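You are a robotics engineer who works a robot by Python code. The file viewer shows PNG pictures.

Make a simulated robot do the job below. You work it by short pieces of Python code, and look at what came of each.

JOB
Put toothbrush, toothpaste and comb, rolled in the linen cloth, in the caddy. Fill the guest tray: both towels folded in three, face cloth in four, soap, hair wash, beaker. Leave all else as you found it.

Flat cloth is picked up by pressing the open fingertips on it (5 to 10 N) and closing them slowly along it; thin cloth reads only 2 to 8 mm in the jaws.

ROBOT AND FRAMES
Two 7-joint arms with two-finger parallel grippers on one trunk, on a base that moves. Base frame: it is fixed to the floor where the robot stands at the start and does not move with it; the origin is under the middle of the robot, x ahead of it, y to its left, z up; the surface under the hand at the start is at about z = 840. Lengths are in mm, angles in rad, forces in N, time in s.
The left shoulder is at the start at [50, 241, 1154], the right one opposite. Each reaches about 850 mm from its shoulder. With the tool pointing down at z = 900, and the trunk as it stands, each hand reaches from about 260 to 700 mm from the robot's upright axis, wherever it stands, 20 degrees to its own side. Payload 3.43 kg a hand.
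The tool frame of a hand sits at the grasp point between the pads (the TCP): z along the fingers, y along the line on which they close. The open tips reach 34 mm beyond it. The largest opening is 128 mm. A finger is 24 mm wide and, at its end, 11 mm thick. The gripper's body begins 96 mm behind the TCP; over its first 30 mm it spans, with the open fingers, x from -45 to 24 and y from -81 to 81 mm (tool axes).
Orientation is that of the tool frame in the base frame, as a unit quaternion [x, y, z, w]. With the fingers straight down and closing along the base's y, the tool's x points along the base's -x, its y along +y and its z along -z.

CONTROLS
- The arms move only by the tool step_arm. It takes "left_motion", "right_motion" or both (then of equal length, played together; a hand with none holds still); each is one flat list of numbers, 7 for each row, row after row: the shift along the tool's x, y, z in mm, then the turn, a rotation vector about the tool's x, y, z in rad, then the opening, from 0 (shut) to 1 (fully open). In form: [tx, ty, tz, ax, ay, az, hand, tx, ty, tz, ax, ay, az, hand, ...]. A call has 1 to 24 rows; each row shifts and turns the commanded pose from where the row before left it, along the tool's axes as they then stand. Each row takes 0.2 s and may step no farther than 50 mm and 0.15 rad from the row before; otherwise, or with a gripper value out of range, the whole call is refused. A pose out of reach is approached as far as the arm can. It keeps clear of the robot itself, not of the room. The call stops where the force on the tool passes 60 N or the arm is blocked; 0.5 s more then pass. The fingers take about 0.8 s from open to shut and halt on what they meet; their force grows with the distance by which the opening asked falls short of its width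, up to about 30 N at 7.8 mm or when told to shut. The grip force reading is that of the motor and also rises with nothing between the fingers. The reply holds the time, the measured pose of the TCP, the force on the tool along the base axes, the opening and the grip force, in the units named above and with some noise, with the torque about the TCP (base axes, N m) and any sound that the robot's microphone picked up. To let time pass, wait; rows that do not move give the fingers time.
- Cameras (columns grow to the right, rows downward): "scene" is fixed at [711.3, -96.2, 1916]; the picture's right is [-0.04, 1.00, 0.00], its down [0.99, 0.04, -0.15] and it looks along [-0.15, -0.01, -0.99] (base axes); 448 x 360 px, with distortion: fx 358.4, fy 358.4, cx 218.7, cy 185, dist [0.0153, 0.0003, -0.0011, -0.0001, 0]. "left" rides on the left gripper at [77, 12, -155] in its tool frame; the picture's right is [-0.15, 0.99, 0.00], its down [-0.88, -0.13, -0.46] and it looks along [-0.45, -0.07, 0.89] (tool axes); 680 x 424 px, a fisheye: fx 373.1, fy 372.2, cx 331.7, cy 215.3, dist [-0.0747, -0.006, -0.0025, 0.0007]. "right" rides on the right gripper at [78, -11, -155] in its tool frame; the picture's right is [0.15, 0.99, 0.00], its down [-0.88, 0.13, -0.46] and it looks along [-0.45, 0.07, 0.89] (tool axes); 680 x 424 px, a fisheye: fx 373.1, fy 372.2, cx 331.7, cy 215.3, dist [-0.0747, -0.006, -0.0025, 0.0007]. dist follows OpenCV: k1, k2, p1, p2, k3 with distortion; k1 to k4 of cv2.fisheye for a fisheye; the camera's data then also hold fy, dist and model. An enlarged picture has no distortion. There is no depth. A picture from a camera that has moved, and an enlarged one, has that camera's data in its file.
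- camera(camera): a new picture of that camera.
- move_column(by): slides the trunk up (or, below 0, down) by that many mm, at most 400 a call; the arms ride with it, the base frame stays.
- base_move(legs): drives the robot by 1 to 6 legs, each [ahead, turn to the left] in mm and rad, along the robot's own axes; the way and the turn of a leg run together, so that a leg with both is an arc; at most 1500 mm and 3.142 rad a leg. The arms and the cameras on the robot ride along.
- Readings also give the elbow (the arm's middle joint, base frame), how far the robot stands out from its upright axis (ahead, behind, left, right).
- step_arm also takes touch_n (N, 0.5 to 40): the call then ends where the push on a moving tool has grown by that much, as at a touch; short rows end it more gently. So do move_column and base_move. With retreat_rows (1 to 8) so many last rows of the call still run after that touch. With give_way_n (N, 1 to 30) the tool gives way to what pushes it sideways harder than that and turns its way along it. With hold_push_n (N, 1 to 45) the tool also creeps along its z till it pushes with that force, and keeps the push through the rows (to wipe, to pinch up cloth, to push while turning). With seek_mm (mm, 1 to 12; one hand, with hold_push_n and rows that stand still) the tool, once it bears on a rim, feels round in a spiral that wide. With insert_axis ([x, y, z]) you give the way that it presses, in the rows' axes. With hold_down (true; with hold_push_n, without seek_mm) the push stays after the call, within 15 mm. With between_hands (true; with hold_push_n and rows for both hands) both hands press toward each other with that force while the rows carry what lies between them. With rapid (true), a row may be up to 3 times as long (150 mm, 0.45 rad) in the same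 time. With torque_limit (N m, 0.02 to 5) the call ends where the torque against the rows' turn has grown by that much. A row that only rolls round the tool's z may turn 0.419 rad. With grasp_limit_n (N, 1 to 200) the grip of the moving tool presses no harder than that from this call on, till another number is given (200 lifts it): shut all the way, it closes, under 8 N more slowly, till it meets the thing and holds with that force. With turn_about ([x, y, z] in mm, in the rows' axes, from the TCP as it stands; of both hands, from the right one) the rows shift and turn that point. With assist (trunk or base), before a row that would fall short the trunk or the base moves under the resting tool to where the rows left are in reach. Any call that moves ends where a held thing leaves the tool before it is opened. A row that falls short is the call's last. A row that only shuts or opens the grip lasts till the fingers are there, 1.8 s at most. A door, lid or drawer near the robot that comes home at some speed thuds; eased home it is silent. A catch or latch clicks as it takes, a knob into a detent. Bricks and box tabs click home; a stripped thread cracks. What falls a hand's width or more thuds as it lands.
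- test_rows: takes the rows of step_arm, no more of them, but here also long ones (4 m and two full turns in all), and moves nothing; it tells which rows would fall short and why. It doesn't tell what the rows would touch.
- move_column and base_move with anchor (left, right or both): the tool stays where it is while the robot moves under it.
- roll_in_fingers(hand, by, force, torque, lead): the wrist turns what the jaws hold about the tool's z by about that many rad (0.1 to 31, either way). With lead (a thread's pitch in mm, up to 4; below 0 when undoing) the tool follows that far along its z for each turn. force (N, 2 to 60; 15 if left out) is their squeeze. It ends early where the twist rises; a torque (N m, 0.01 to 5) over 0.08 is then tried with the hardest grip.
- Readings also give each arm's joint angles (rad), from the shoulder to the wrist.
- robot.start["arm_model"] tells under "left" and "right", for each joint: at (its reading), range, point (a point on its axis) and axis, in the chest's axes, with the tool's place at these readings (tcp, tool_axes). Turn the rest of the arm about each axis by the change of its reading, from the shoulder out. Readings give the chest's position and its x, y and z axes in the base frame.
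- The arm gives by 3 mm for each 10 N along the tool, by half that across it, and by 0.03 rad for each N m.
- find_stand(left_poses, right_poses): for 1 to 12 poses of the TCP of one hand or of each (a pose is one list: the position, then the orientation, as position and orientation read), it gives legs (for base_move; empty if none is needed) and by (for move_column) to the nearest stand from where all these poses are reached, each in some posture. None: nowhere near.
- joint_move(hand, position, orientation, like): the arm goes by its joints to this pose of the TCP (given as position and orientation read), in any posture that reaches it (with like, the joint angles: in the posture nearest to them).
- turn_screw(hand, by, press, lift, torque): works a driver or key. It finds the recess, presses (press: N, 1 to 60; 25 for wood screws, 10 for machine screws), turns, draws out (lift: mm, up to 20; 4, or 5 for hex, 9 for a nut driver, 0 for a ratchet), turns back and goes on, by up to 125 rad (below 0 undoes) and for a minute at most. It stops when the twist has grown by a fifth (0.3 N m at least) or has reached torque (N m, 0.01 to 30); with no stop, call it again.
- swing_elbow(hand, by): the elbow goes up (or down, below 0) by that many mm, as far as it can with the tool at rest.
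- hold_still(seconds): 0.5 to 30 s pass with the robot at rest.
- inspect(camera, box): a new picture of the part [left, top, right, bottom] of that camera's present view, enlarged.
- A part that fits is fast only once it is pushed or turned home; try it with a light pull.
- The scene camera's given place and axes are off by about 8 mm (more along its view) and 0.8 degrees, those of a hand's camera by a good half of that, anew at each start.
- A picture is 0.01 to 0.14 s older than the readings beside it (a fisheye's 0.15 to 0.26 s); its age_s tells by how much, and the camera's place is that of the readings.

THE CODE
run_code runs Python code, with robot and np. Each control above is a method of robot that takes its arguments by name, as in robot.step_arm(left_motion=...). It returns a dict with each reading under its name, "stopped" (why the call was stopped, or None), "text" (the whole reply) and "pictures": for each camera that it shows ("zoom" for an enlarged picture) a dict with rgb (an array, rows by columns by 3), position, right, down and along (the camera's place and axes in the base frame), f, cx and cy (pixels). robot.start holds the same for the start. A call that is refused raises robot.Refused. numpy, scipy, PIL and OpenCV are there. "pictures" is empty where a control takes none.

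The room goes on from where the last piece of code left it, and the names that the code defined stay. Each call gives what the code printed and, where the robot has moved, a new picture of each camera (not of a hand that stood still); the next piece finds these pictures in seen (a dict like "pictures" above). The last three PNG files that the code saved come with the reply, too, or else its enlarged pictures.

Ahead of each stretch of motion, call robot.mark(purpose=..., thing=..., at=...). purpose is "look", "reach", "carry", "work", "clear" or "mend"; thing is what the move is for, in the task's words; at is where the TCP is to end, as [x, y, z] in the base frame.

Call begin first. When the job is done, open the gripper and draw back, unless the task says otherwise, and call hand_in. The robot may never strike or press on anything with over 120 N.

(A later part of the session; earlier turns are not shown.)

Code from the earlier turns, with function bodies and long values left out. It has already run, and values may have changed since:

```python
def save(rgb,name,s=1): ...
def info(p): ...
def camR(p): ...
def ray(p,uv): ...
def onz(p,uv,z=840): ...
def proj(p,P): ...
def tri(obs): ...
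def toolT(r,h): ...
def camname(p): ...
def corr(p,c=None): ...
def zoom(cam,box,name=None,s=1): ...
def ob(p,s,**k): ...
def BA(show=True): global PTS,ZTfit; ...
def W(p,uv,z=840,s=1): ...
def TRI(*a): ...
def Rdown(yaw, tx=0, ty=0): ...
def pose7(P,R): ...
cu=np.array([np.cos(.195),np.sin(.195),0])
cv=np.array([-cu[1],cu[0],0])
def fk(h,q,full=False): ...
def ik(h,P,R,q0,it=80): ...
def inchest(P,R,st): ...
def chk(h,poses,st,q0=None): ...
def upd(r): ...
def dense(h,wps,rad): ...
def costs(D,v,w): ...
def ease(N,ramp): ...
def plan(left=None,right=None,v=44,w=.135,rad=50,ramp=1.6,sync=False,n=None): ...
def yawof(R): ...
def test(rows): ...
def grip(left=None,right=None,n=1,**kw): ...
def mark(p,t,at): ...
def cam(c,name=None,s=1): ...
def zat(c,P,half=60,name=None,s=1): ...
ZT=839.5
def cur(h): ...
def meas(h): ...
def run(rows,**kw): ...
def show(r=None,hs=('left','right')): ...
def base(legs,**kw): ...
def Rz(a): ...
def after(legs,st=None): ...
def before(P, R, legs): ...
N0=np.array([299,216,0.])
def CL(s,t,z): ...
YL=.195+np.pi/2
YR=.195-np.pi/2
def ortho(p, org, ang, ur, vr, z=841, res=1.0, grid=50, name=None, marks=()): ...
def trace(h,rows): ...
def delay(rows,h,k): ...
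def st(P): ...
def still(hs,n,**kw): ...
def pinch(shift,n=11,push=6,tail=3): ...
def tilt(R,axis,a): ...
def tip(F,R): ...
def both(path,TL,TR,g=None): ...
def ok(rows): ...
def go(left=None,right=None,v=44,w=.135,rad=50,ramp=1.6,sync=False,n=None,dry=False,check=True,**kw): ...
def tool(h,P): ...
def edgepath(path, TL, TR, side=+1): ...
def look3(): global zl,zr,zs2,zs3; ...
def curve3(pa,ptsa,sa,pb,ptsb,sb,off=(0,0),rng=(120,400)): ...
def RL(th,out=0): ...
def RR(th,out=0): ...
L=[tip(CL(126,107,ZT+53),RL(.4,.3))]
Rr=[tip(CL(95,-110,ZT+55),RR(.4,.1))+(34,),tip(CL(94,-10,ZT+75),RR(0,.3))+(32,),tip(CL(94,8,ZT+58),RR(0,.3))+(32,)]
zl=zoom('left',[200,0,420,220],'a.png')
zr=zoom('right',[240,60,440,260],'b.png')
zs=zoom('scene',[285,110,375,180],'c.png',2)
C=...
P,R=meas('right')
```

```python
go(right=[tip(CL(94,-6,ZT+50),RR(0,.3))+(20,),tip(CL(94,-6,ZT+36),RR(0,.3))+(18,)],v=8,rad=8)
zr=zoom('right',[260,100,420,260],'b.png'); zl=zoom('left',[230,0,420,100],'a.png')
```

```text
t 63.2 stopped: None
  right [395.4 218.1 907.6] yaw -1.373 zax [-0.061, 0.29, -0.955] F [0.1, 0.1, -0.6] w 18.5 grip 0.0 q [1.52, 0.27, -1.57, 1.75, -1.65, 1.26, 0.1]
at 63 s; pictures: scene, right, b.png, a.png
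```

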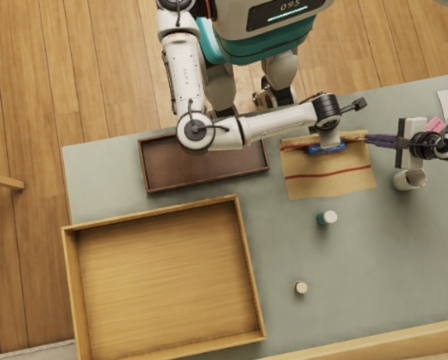

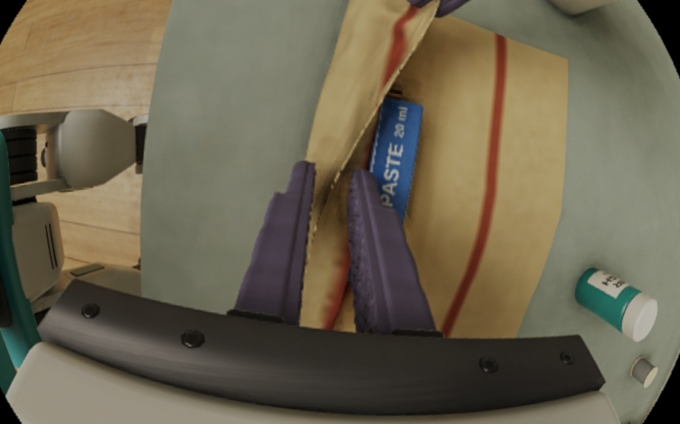

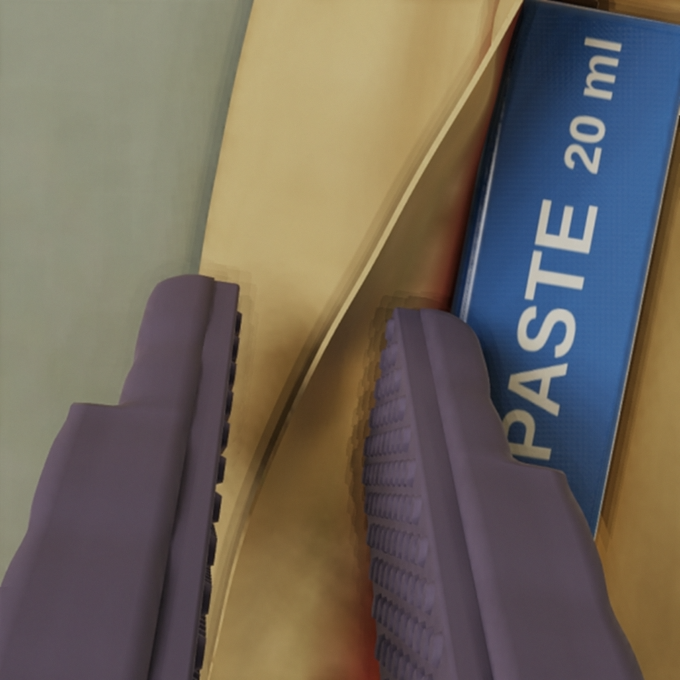

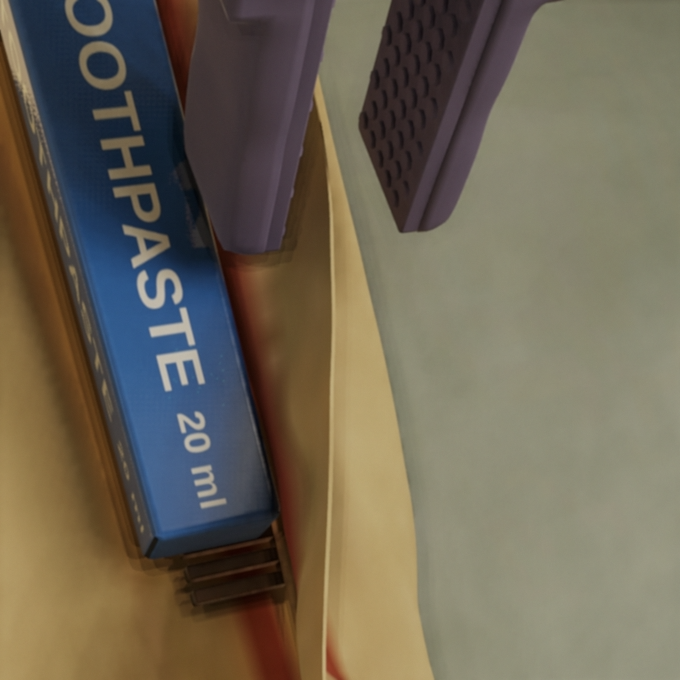

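```python
grip(right=0,n=2)
mark('work','roll the linen over the things',CL(125,-6,ZT+85))
go([tip(CL(126,106,ZT+53),RL(.4,.3))],[tip(CL(104,-6,ZT+58),RR(.1,.3)),tip(CL(124,-6,ZT+60),RR(.3,.3))],v=9,w=.06,rad=10)
zr=zoom('right',[220,60,480,320],'b.png'); zl=zoom('left',[200,0,420,220],'a.png'); zs=zoom('scene',[265,105,385,205],'c.png',2)
```

```text
t 73.4 stopped: None
  right [395.3 218.2 907.7] yaw -1.373 zax [-0.061, 0.29, -0.955] F [0.4, 0.1, 0.3] w 1.6 grip 9.0 q [1.52, 0.27, -1.57, 1.75, -1.65, 1.26, 0.1]
t 75.4 stopped: None
  left [414.3 355.8 922.5] yaw 1.641 zax [-0.328, -0.342, -0.881] F [0.5, -0.5, -1.3] w 1.4 grip 23.7 q [1.79, 0.48, -2.07, 1.15, -0.81, 1.58, -1.31]
  right [432.4 225.5 931.2] yaw -1.289 zax [-0.339, 0.222, -0.914] F [-0.1, 0.0, -0.4] w 1.6 grip 8.8 q [1.48, 0.2, -1.45, 1.32, -1.31, 1.44, -0.32]
at 76 s; pictures: scene, right, b.png, a.png, c.png
```

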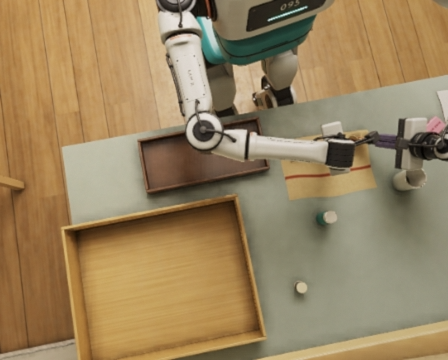

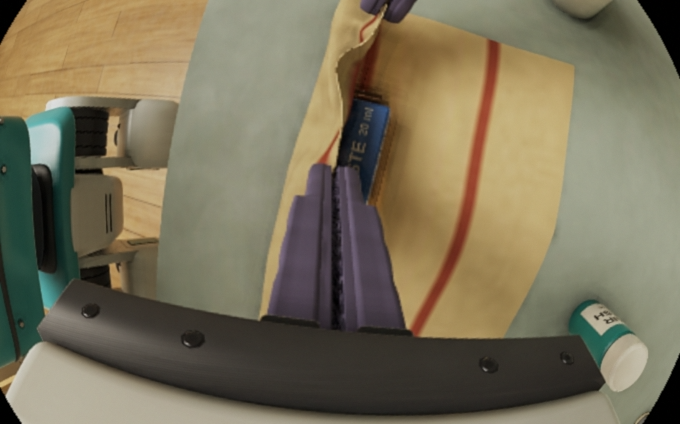

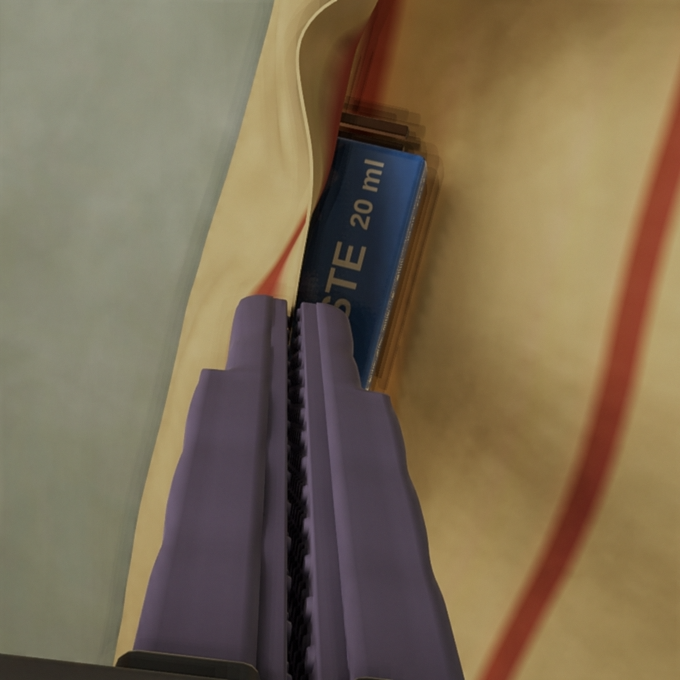

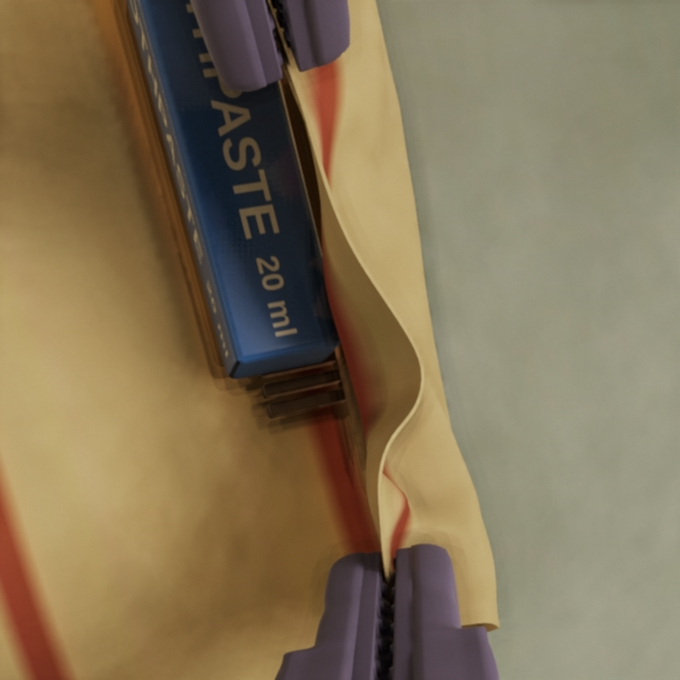

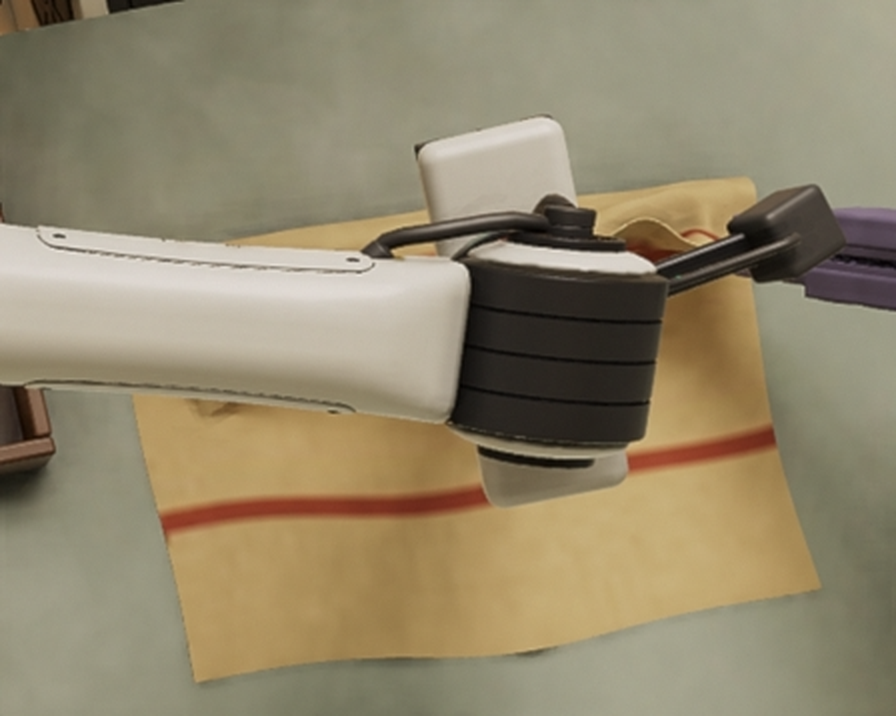

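```python
go([tip(CL(136,108,ZT+42),RL(.45,.3)),tip(CL(146,108,ZT+24),RL(.5,.3))],[tip(CL(136,-14,ZT+50),RR(.45,.25)),tip(CL(149,-15,ZT+35),RR(.55,.25))],v=8,w=.06,rad=10,sync=True)
zr=zoom('right',[220,40,480,300],'b.png'); zl=zoom('left',[200,0,420,220],'a.png'); zs=zoom('scene',[265,105,385,205],'c.png',2)
```

```text
t 77.6 stopped: None
  left [434.8 363.  893.1] yaw 1.607 zax [-0.418, -0.347, -0.84] F [-0.3, 0.6, 1.2] w 1.4 grip 24.2 q [1.64, 0.3, -2.08, 0.77, -0.8, 1.74, -1.46]
  right [466.4 226.9 902.3] yaw -1.225 zax [-0.553, 0.104, -0.827] F [0.3, -0.6, 0.2] w 1.6 grip 9.0 q [1.43, -0.03, -1.44, 0.7, -1.18, 1.7, -0.7]
at 78 s; pictures: scene, right, left, b.png, a.png, c.png
```

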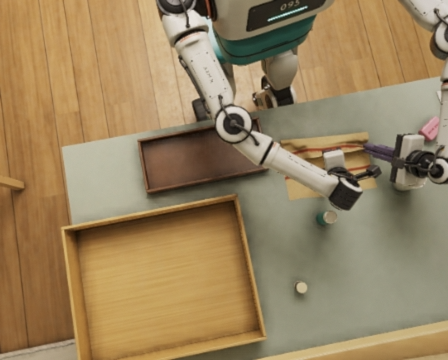

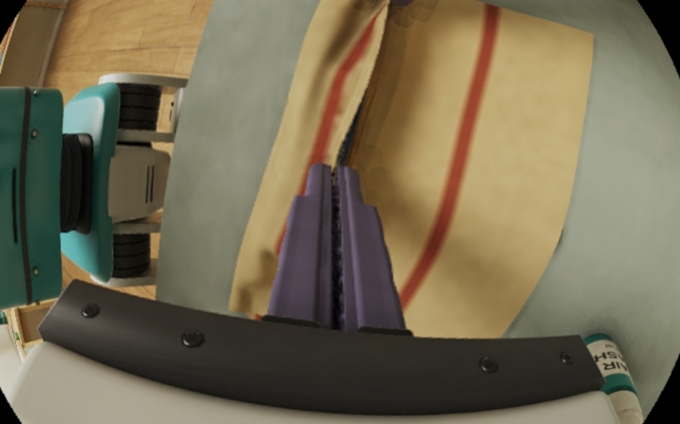

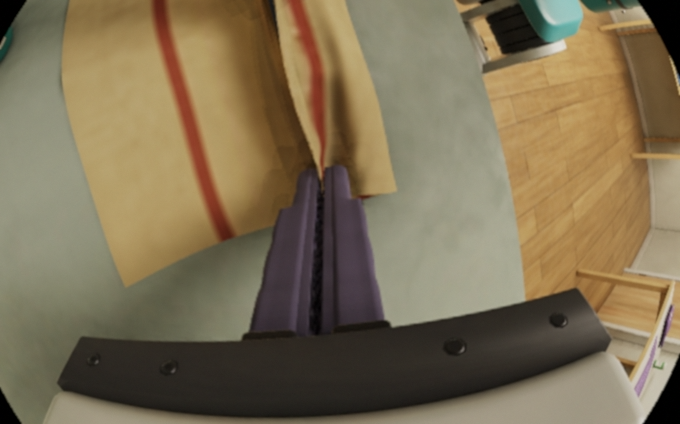

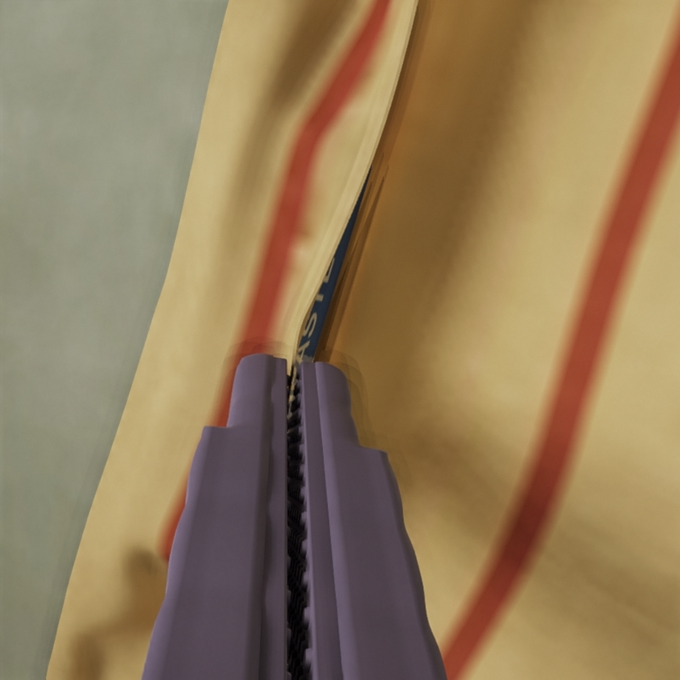

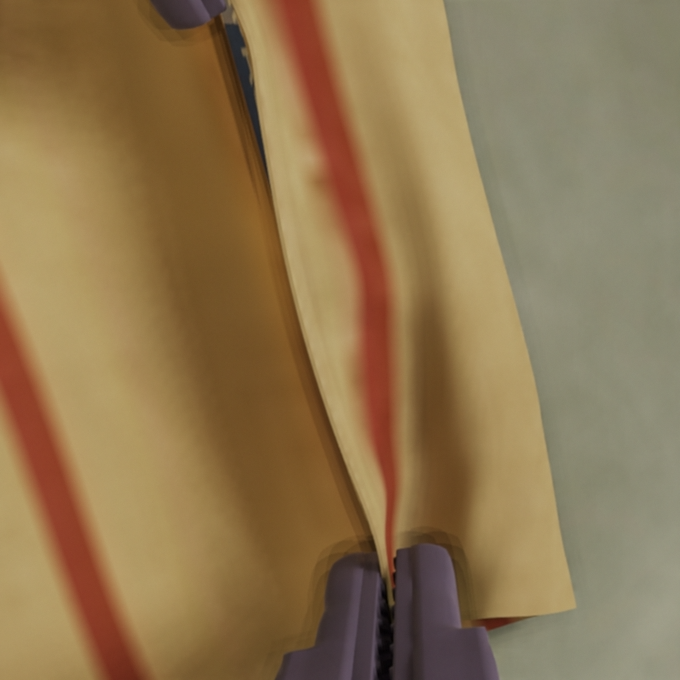

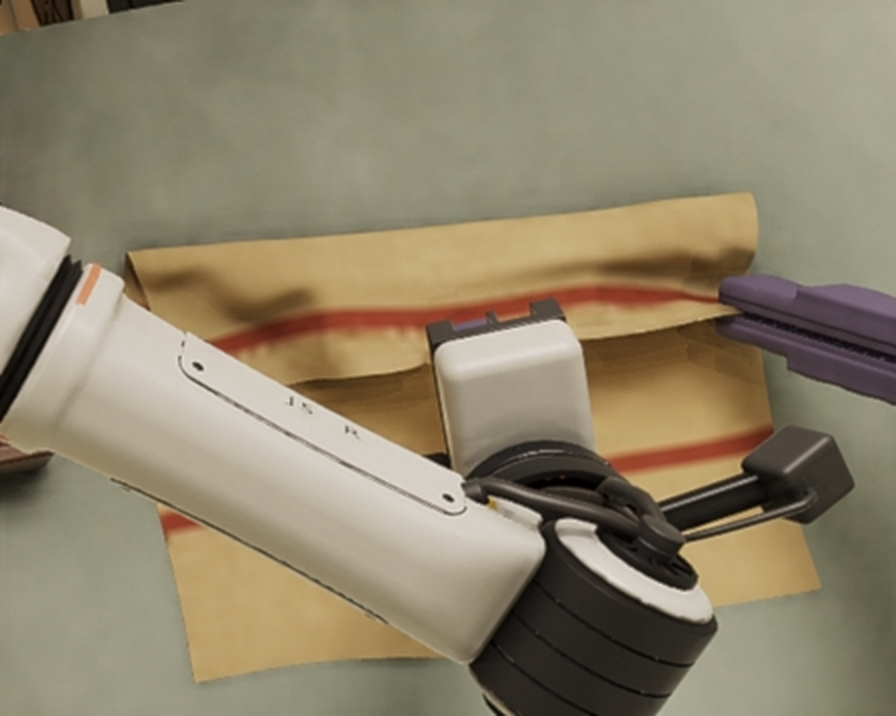

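```python
mark('clear','linen hem',CL(255,-119,905))
grip(14,14)
mark('reach','linen cloth far hem',CL(255,-119,905))
L=[tip(CL(165,112,ZT+42),RL(.35,.2))+(20,),tip(CL(215,107,ZT+55),RL(.1,0))+(26,),tip(CL(252,105,ZT+32),RL(0,0))+(26,)]
Rr=[tip(CL(168,-18,ZT+52),RR(.42,.2))+(20,),tip(CL(215,-100,ZT+62),RR(.1,0))+(26,),tip(CL(256,-121,ZT+32),RR(0,0))+(26,)]
go(L,Rr,v=22,w=.1,rad=25,sync=True)
zr=zoom('right',[220,80,440,300],'b.png'); zl=zoom('left',[220,80,440,300],'a.png'); zs=zoom('scene',[265,105,395,225],'c.png',2)
```

```text
t 78.3 stopped: None
  left [434.7 362.8 893.1] yaw 1.607 zax [-0.418, -0.347, -0.84] F [-1.3, 0.2, 0.5] w 13.7 grip 0.1 q [1.64, 0.3, -2.08, 0.77, -0.8, 1.74, -1.46]
  right [466.4 226.9 902.4] yaw -1.228 zax [-0.55, 0.108, -0.828] F [0.3, 0.4, 0.0] w 13.8 grip 0.1 q [1.43, -0.03, -1.44, 0.7, -1.18, 1.7, -0.7]
t 80.9 stopped: None
  left [525.4 369.4 905. ] yaw 1.768 zax [0.0, -0.003, -1.0] F [-0.3, -0.6, 0.1] w 25.0 grip 0.0 q [1.84, 0.28, -2.16, 1.05, -1.07, 1.28, -1.14]
  right [572.8 147.3 904.6] yaw -1.377 zax [-0.003, -0.003, -1.0] F [-0.5, 0.2, 0.5] w 25.8 grip 0.0 q [1.59, 0.24, -1.63, 1.17, -1.53, 1.53, -0.46]
at 81 s; pictures: scene, right, left, b.png, a.png, c.png
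```

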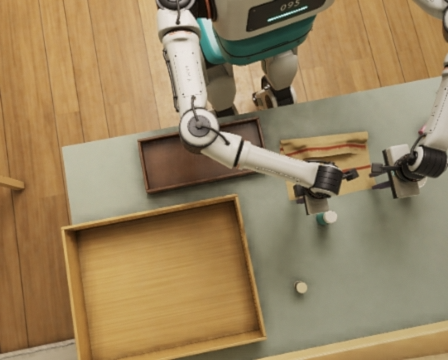

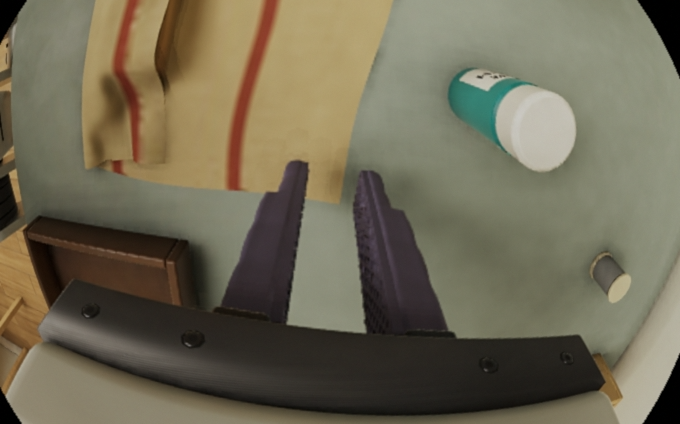

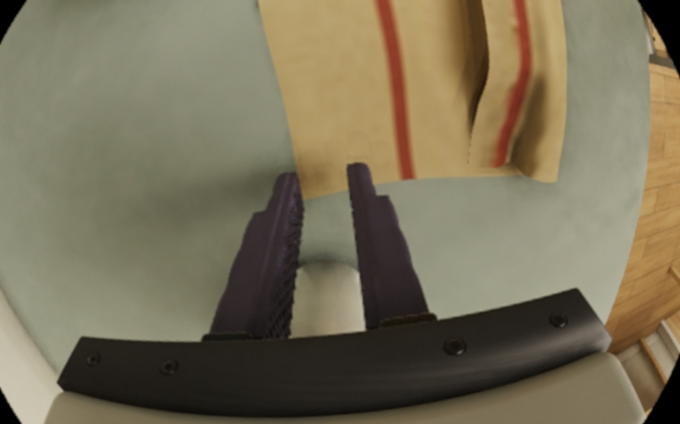

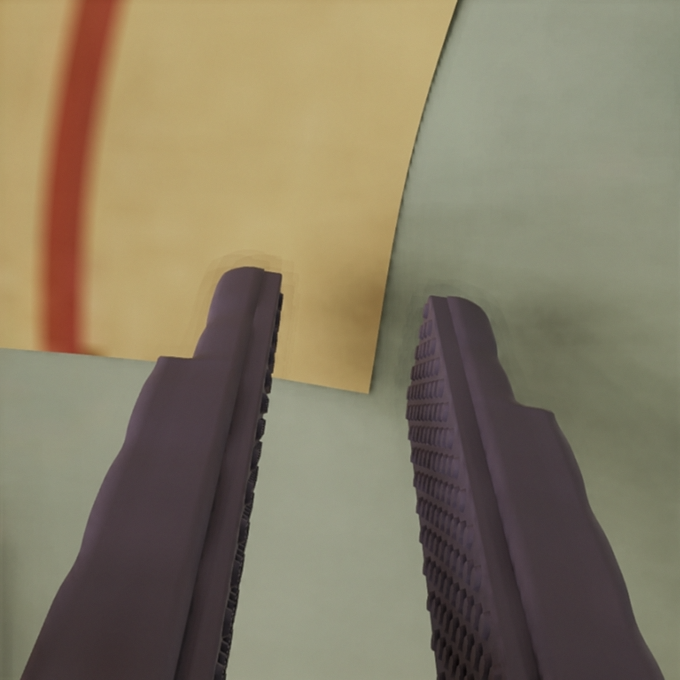

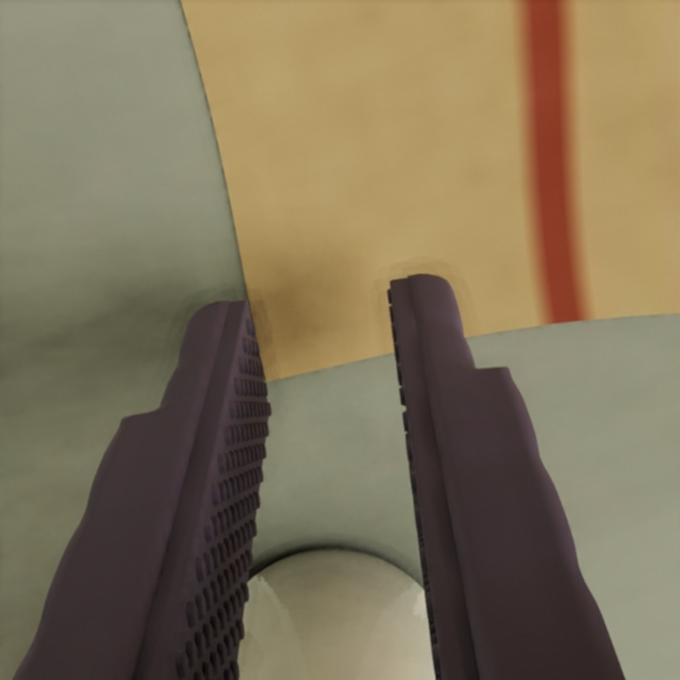

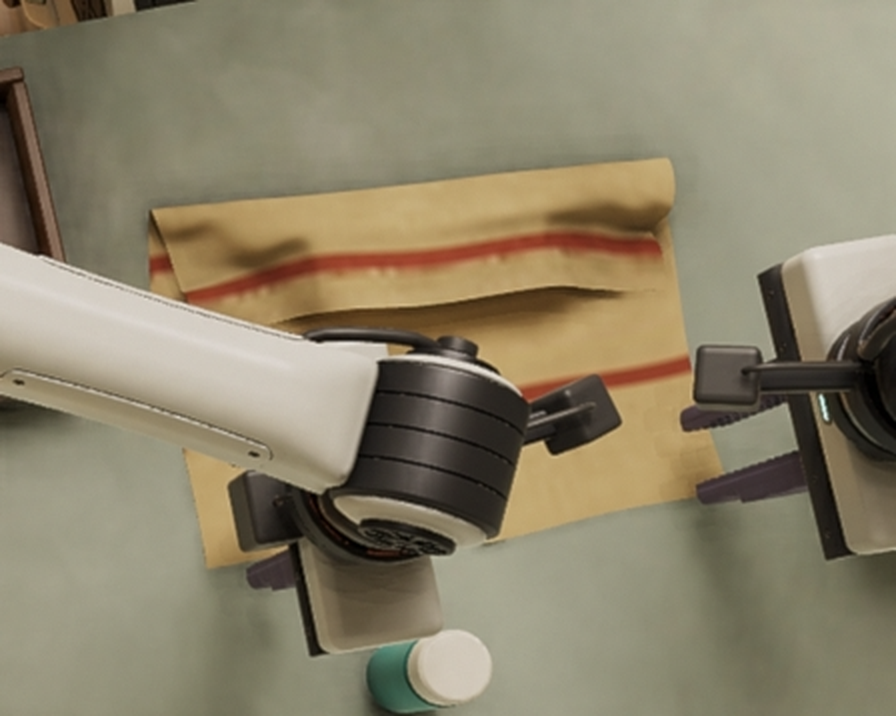

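```python
hr=st(W(zr,[[369,393],[388,280],[410,170],[457,0],[275,378]],841)); hl=st(W(zl,[[245,295],[225,180],[180,0],[272,381],[390,354]],841)); print(hr);print(hl)
ortho(zs,N0,.195,(40,320),(-170,170),841,.5,name='c.png')
```

```text
[[ 266.5 -145.5  841. ]
 [ 266.1 -118.6  841. ]
 [ 266.4  -94.8  841. ]
 [ 269.3  -61.8  841. ]
 [ 245.1 -145.2  841. ]]
[[268.7 104.  841. ]
 [268.2  78.8 841. ]
 [270.1  43.7 841. ]
 [266.4 125.  841. ]
 [239.2 122.3 841. ]]
at 81 s; pictures: c.png
```

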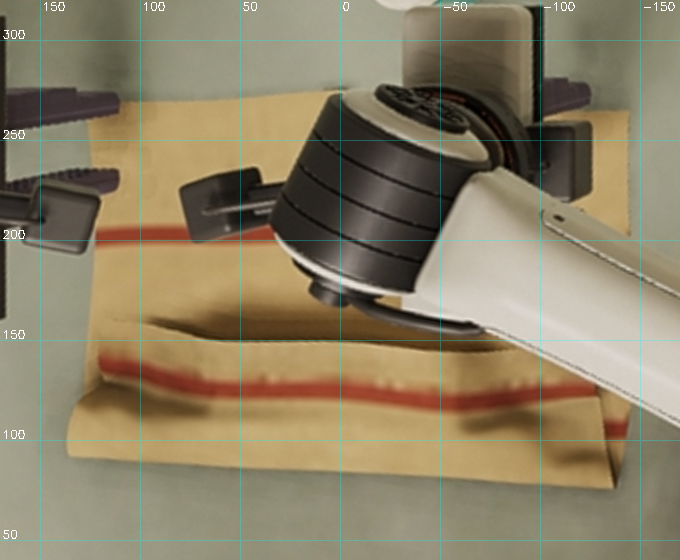

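```python
TL,TR=102,-124
go([(CL(251,TL,877),Rdown(YL),26)],[(CL(248.5,TR,877),Rdown(YR),26)],v=16)
mark('work','pinch the linen hem',CL(237,TR,874))
still(('left','right'),5,hold_push_n=6)
zr=zoom('right',[280,130,400,250]); zl=zoom('left',[260,130,380,250]); save(np.hstack([zl['rgb'],zr['rgb']]),'a.png')
```

```text
t 82.2 stopped: None
  left [525.1 364.4 876.5] yaw 1.768 zax [0.0, -0.003, -1.0] F [-0.6, 0.0, 0.0] w 25.0 grip 0.0 q [1.79, 0.26, -2.17, 1.05, -1.09, 1.23, -1.12]
  right [567.5 142.7 876.9] yaw -1.377 zax [-0.005, -0.003, -1.0] F [0.3, -0.5, -0.5] w 25.8 grip 0.1 q [1.54, 0.26, -1.65, 1.21, -1.56, 1.48, -0.44]
t 83.4 stopped: None
  left [527.1 363.9 874.5] yaw 1.768 zax [0.003, -0.003, -1.0] F [-1.0, 1.1, 5.3] w 25.0 grip 0.1 q [1.78, 0.26, -2.17, 1.04, -1.09, 1.23, -1.12]
  right [567.6 141.6 875.1] yaw -1.378 zax [0.003, 0.0, -1.0] F [0.0, -0.6, 6.5] w 25.8 grip 0.4 q [1.54, 0.26, -1.65, 1.21, -1.57, 1.48, -0.44]
at 83 s; pictures: scene, right, left, a.png
```

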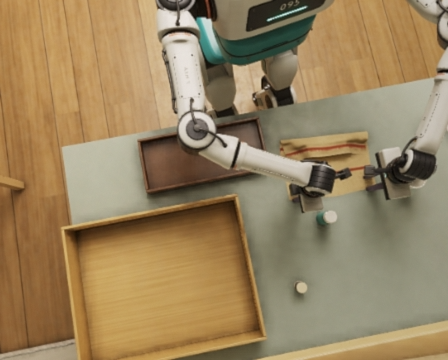

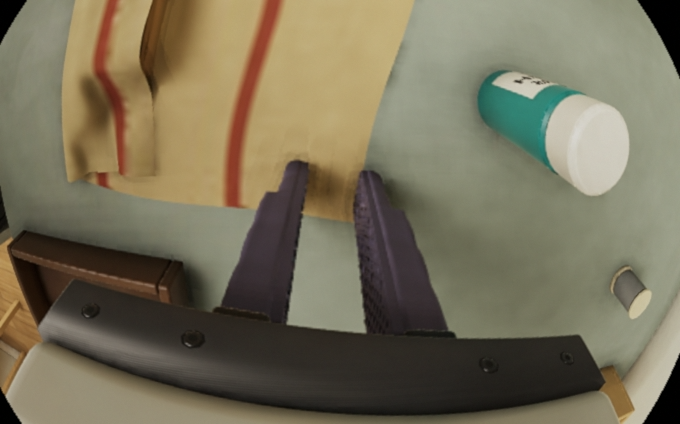

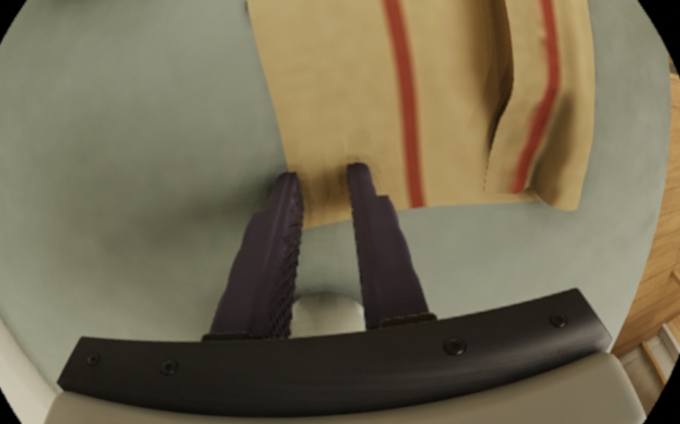

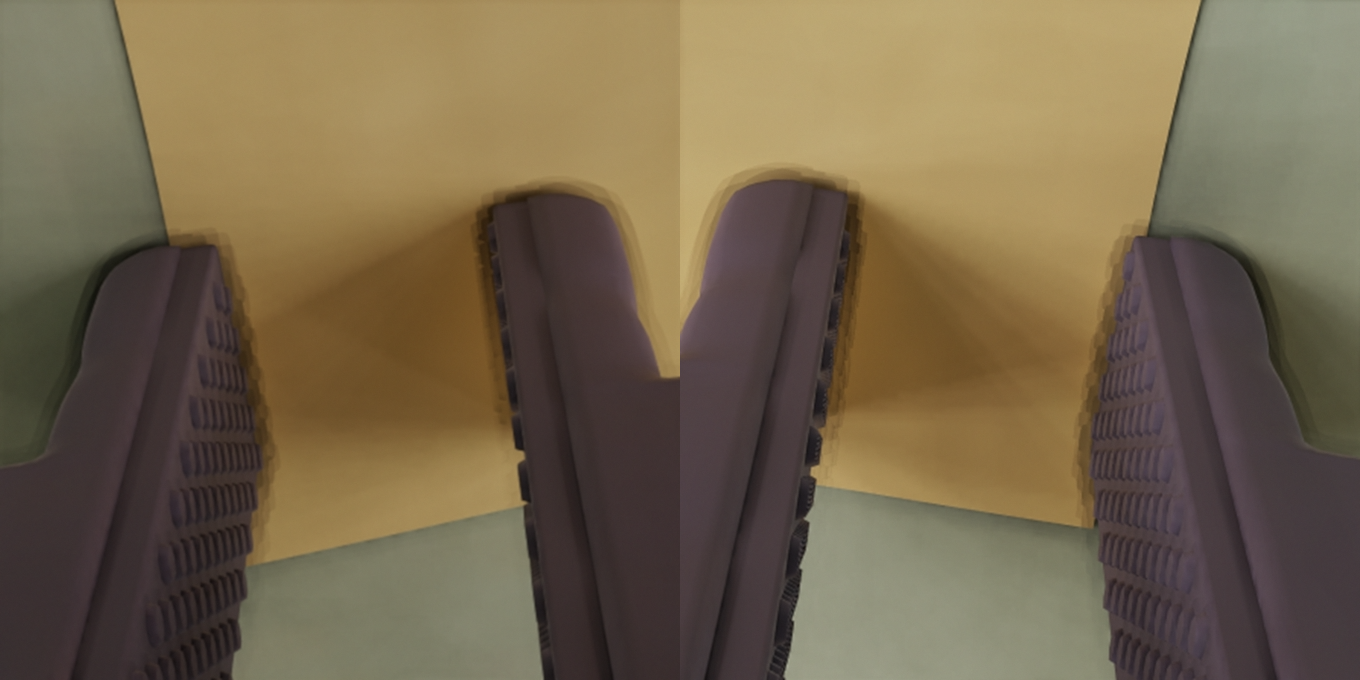

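```python
pinch({'left':-cu*12,'right':-cu*12},n=7)
zr=zoom('right',[270,90,410,230]); zl=zoom('left',[250,90,390,230]); save(np.hstack([zl['rgb'],zr['rgb']]),'a.png'); zs=zoom('scene',[265,105,395,225],'c.png',2)
```

```text
t 86.0 stopped: None
  left [515.  362.  875.3] yaw 1.766 zax [0.001, 0.004, -1.0] F [0.4, -0.6, 5.8] w 1.8 grip 21.9 q [1.81, 0.29, -2.18, 1.13, -1.11, 1.21, -1.08]
  right [556.8 139.6 874.6] yaw -1.378 zax [0.004, 0.002, -1.0] F [1.3, -0.4, 6.8] w 2.0 grip 17.2 q [1.54, 0.28, -1.65, 1.27, -1.58, 1.47, -0.39]
at 87 s; pictures: scene, right, left, a.png, c.png
```

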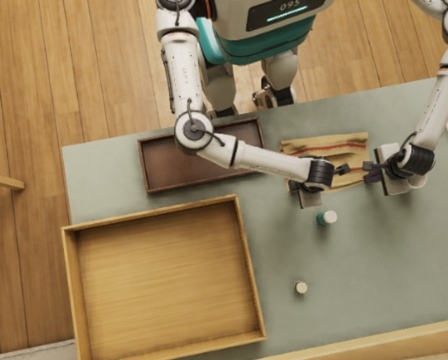

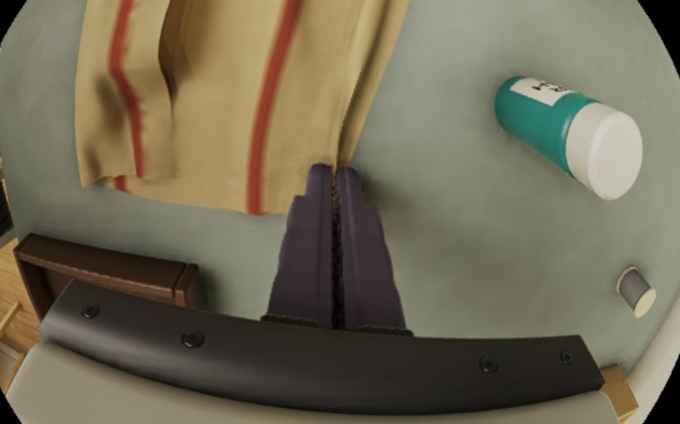

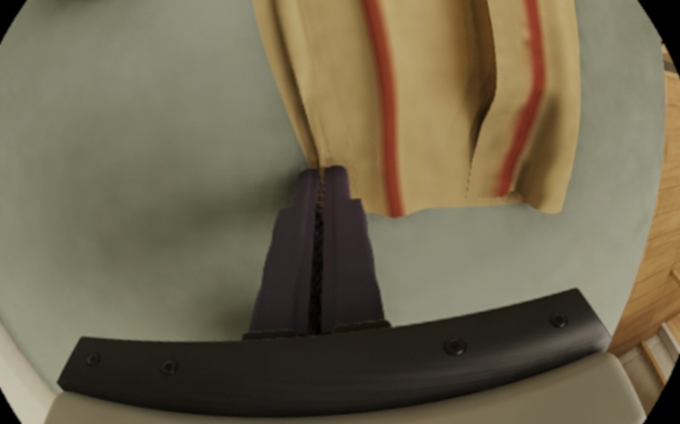

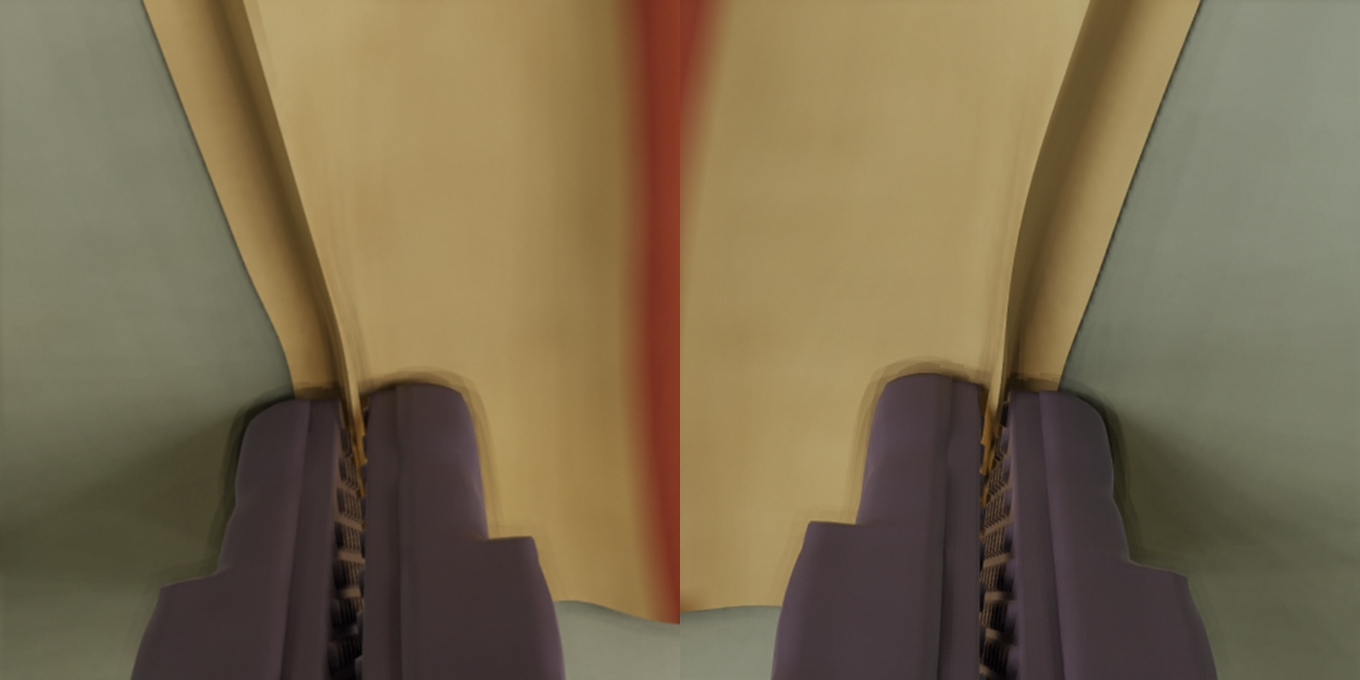

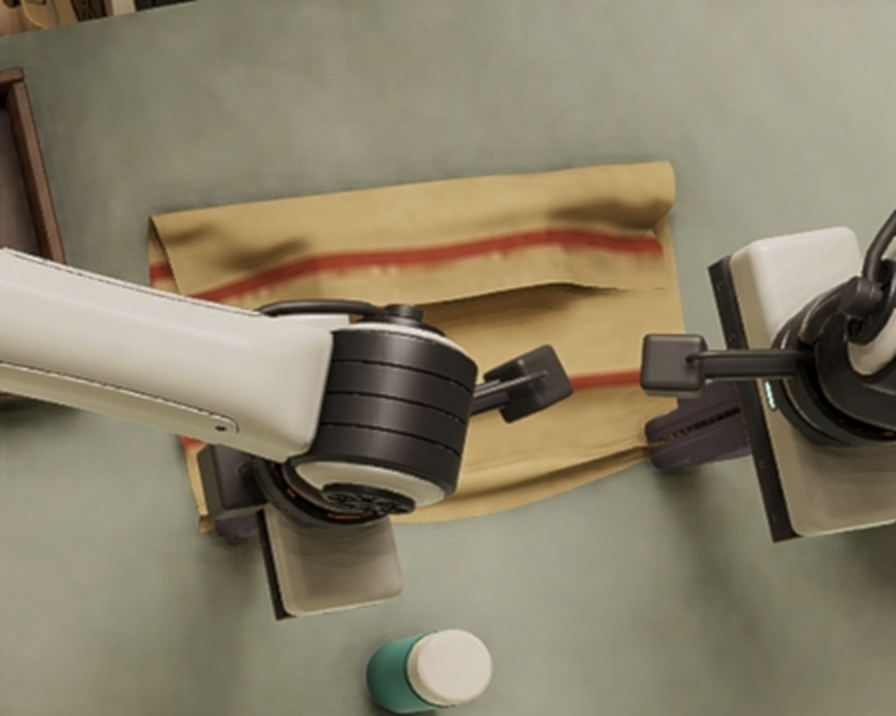

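```python
path=[(230,36,0),(206,73,-.05),(172,93,-.1),(138,98,-.18),(105,88,-.26),(83,65,-.33),(73,38,-.4),(75,18,-.45)]
L,Rr=both(path,TL,TR)
mark('work','roll the linen round the things',L[-1][0])
go(L,Rr,v=16,w=.06,rad=18,sync=True)
zr=zoom('right',[230,10,470,250],'b.png'); zl=zoom('left',[200,10,440,250],'a.png'); zs=zoom('scene',[265,85,395,205],'c.png',2)
```

```text
t 90.7 stopped: None
  left [336.2 327.6 885.6] yaw 1.763 zax [0.424, 0.088, -0.902] F [0.3, -0.7, -0.5] w 1.8 grip 22.2 q [1.93, 0.92, -2.19, 2.41, -2.15, 1.1, -0.11]
  right [381.9 105.7 885. ] yaw -1.380 zax [0.426, 0.081, -0.901] F [0.6, 0.6, 0.5] w 2.1 grip 17.3 q [1.65, 0.23, -1.83, 2.21, -2.02, 1.6, 0.64]
at 91 s; pictures: scene, right, left, b.png, a.png, c.png
```

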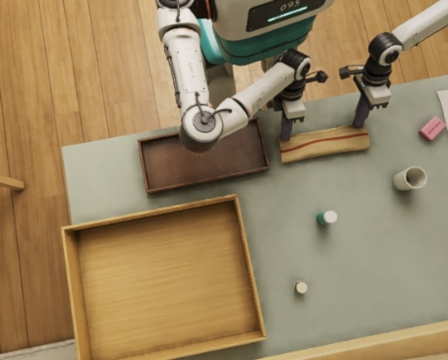

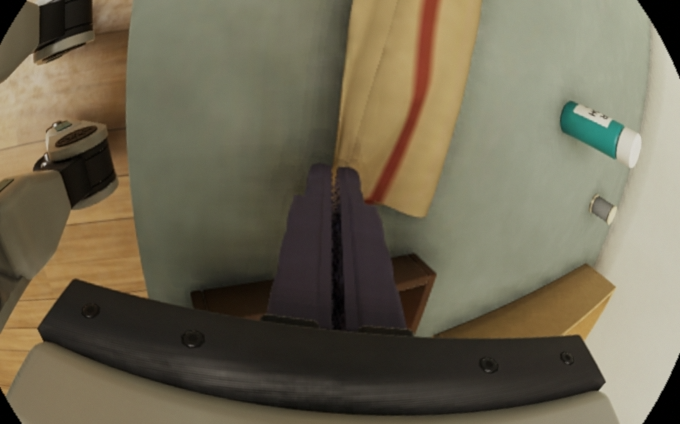

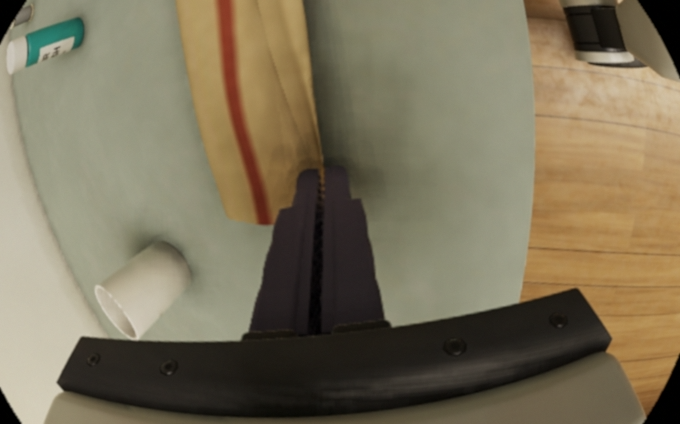

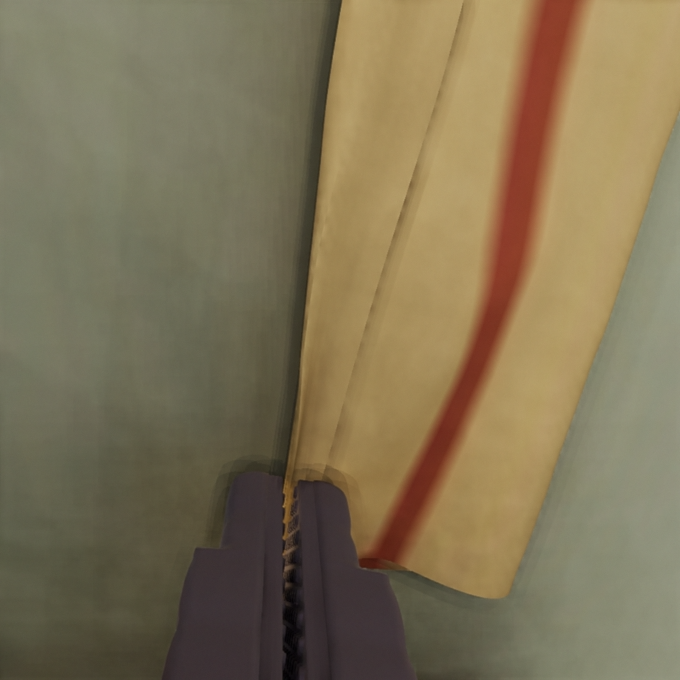

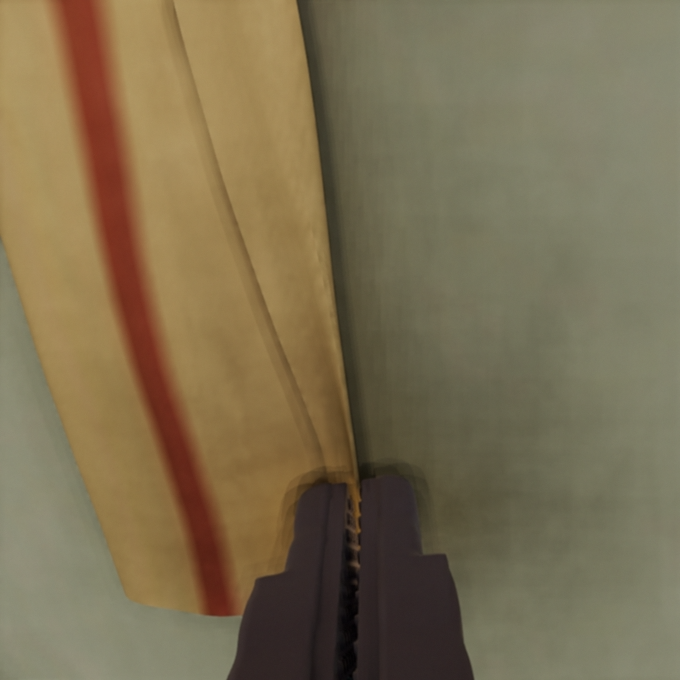

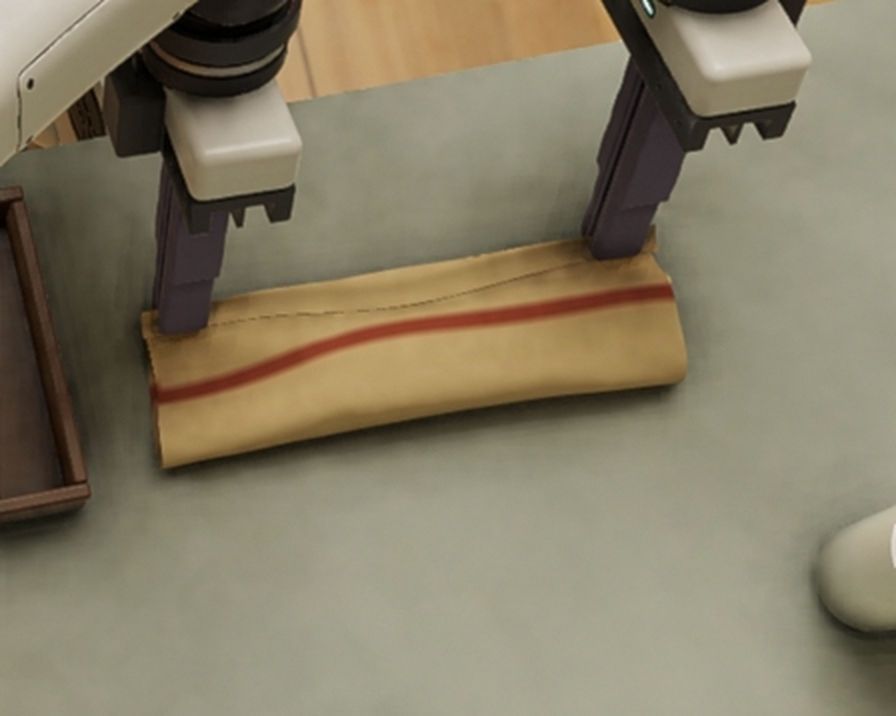

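```python
TL,TR=105,-127
L,Rr=both([(57,19,-.5)],TL,TR)
go(L,Rr,v=5,w=.06,sync=True)
zr=zoom('right',[230,10,470,250],'b.png'); zl=zoom('left',[200,10,440,250],'a.png'); zs=zoom('scene',[265,85,395,205],'c.png',2)
```

```text
t 92.4 stopped: None
  left [318.3 327.4 884.9] yaw 1.769 zax [0.464, 0.089, -0.881] F [0.4, -3.2, 0.0] w 1.8 grip 22.1 q [1.86, 1.0, -2.15, 2.5, -2.27, 1.16, -0.09]
  right [361.  100.7 885.7] yaw -1.376 zax [0.473, 0.093, -0.876] F [-1.1, 3.9, -0.2] w 2.1 grip 17.4 q [1.65, 0.16, -1.85, 2.27, -2.06, 1.66, 0.75]
at 92 s; pictures: scene, right, left, b.png, a.png, c.png
```

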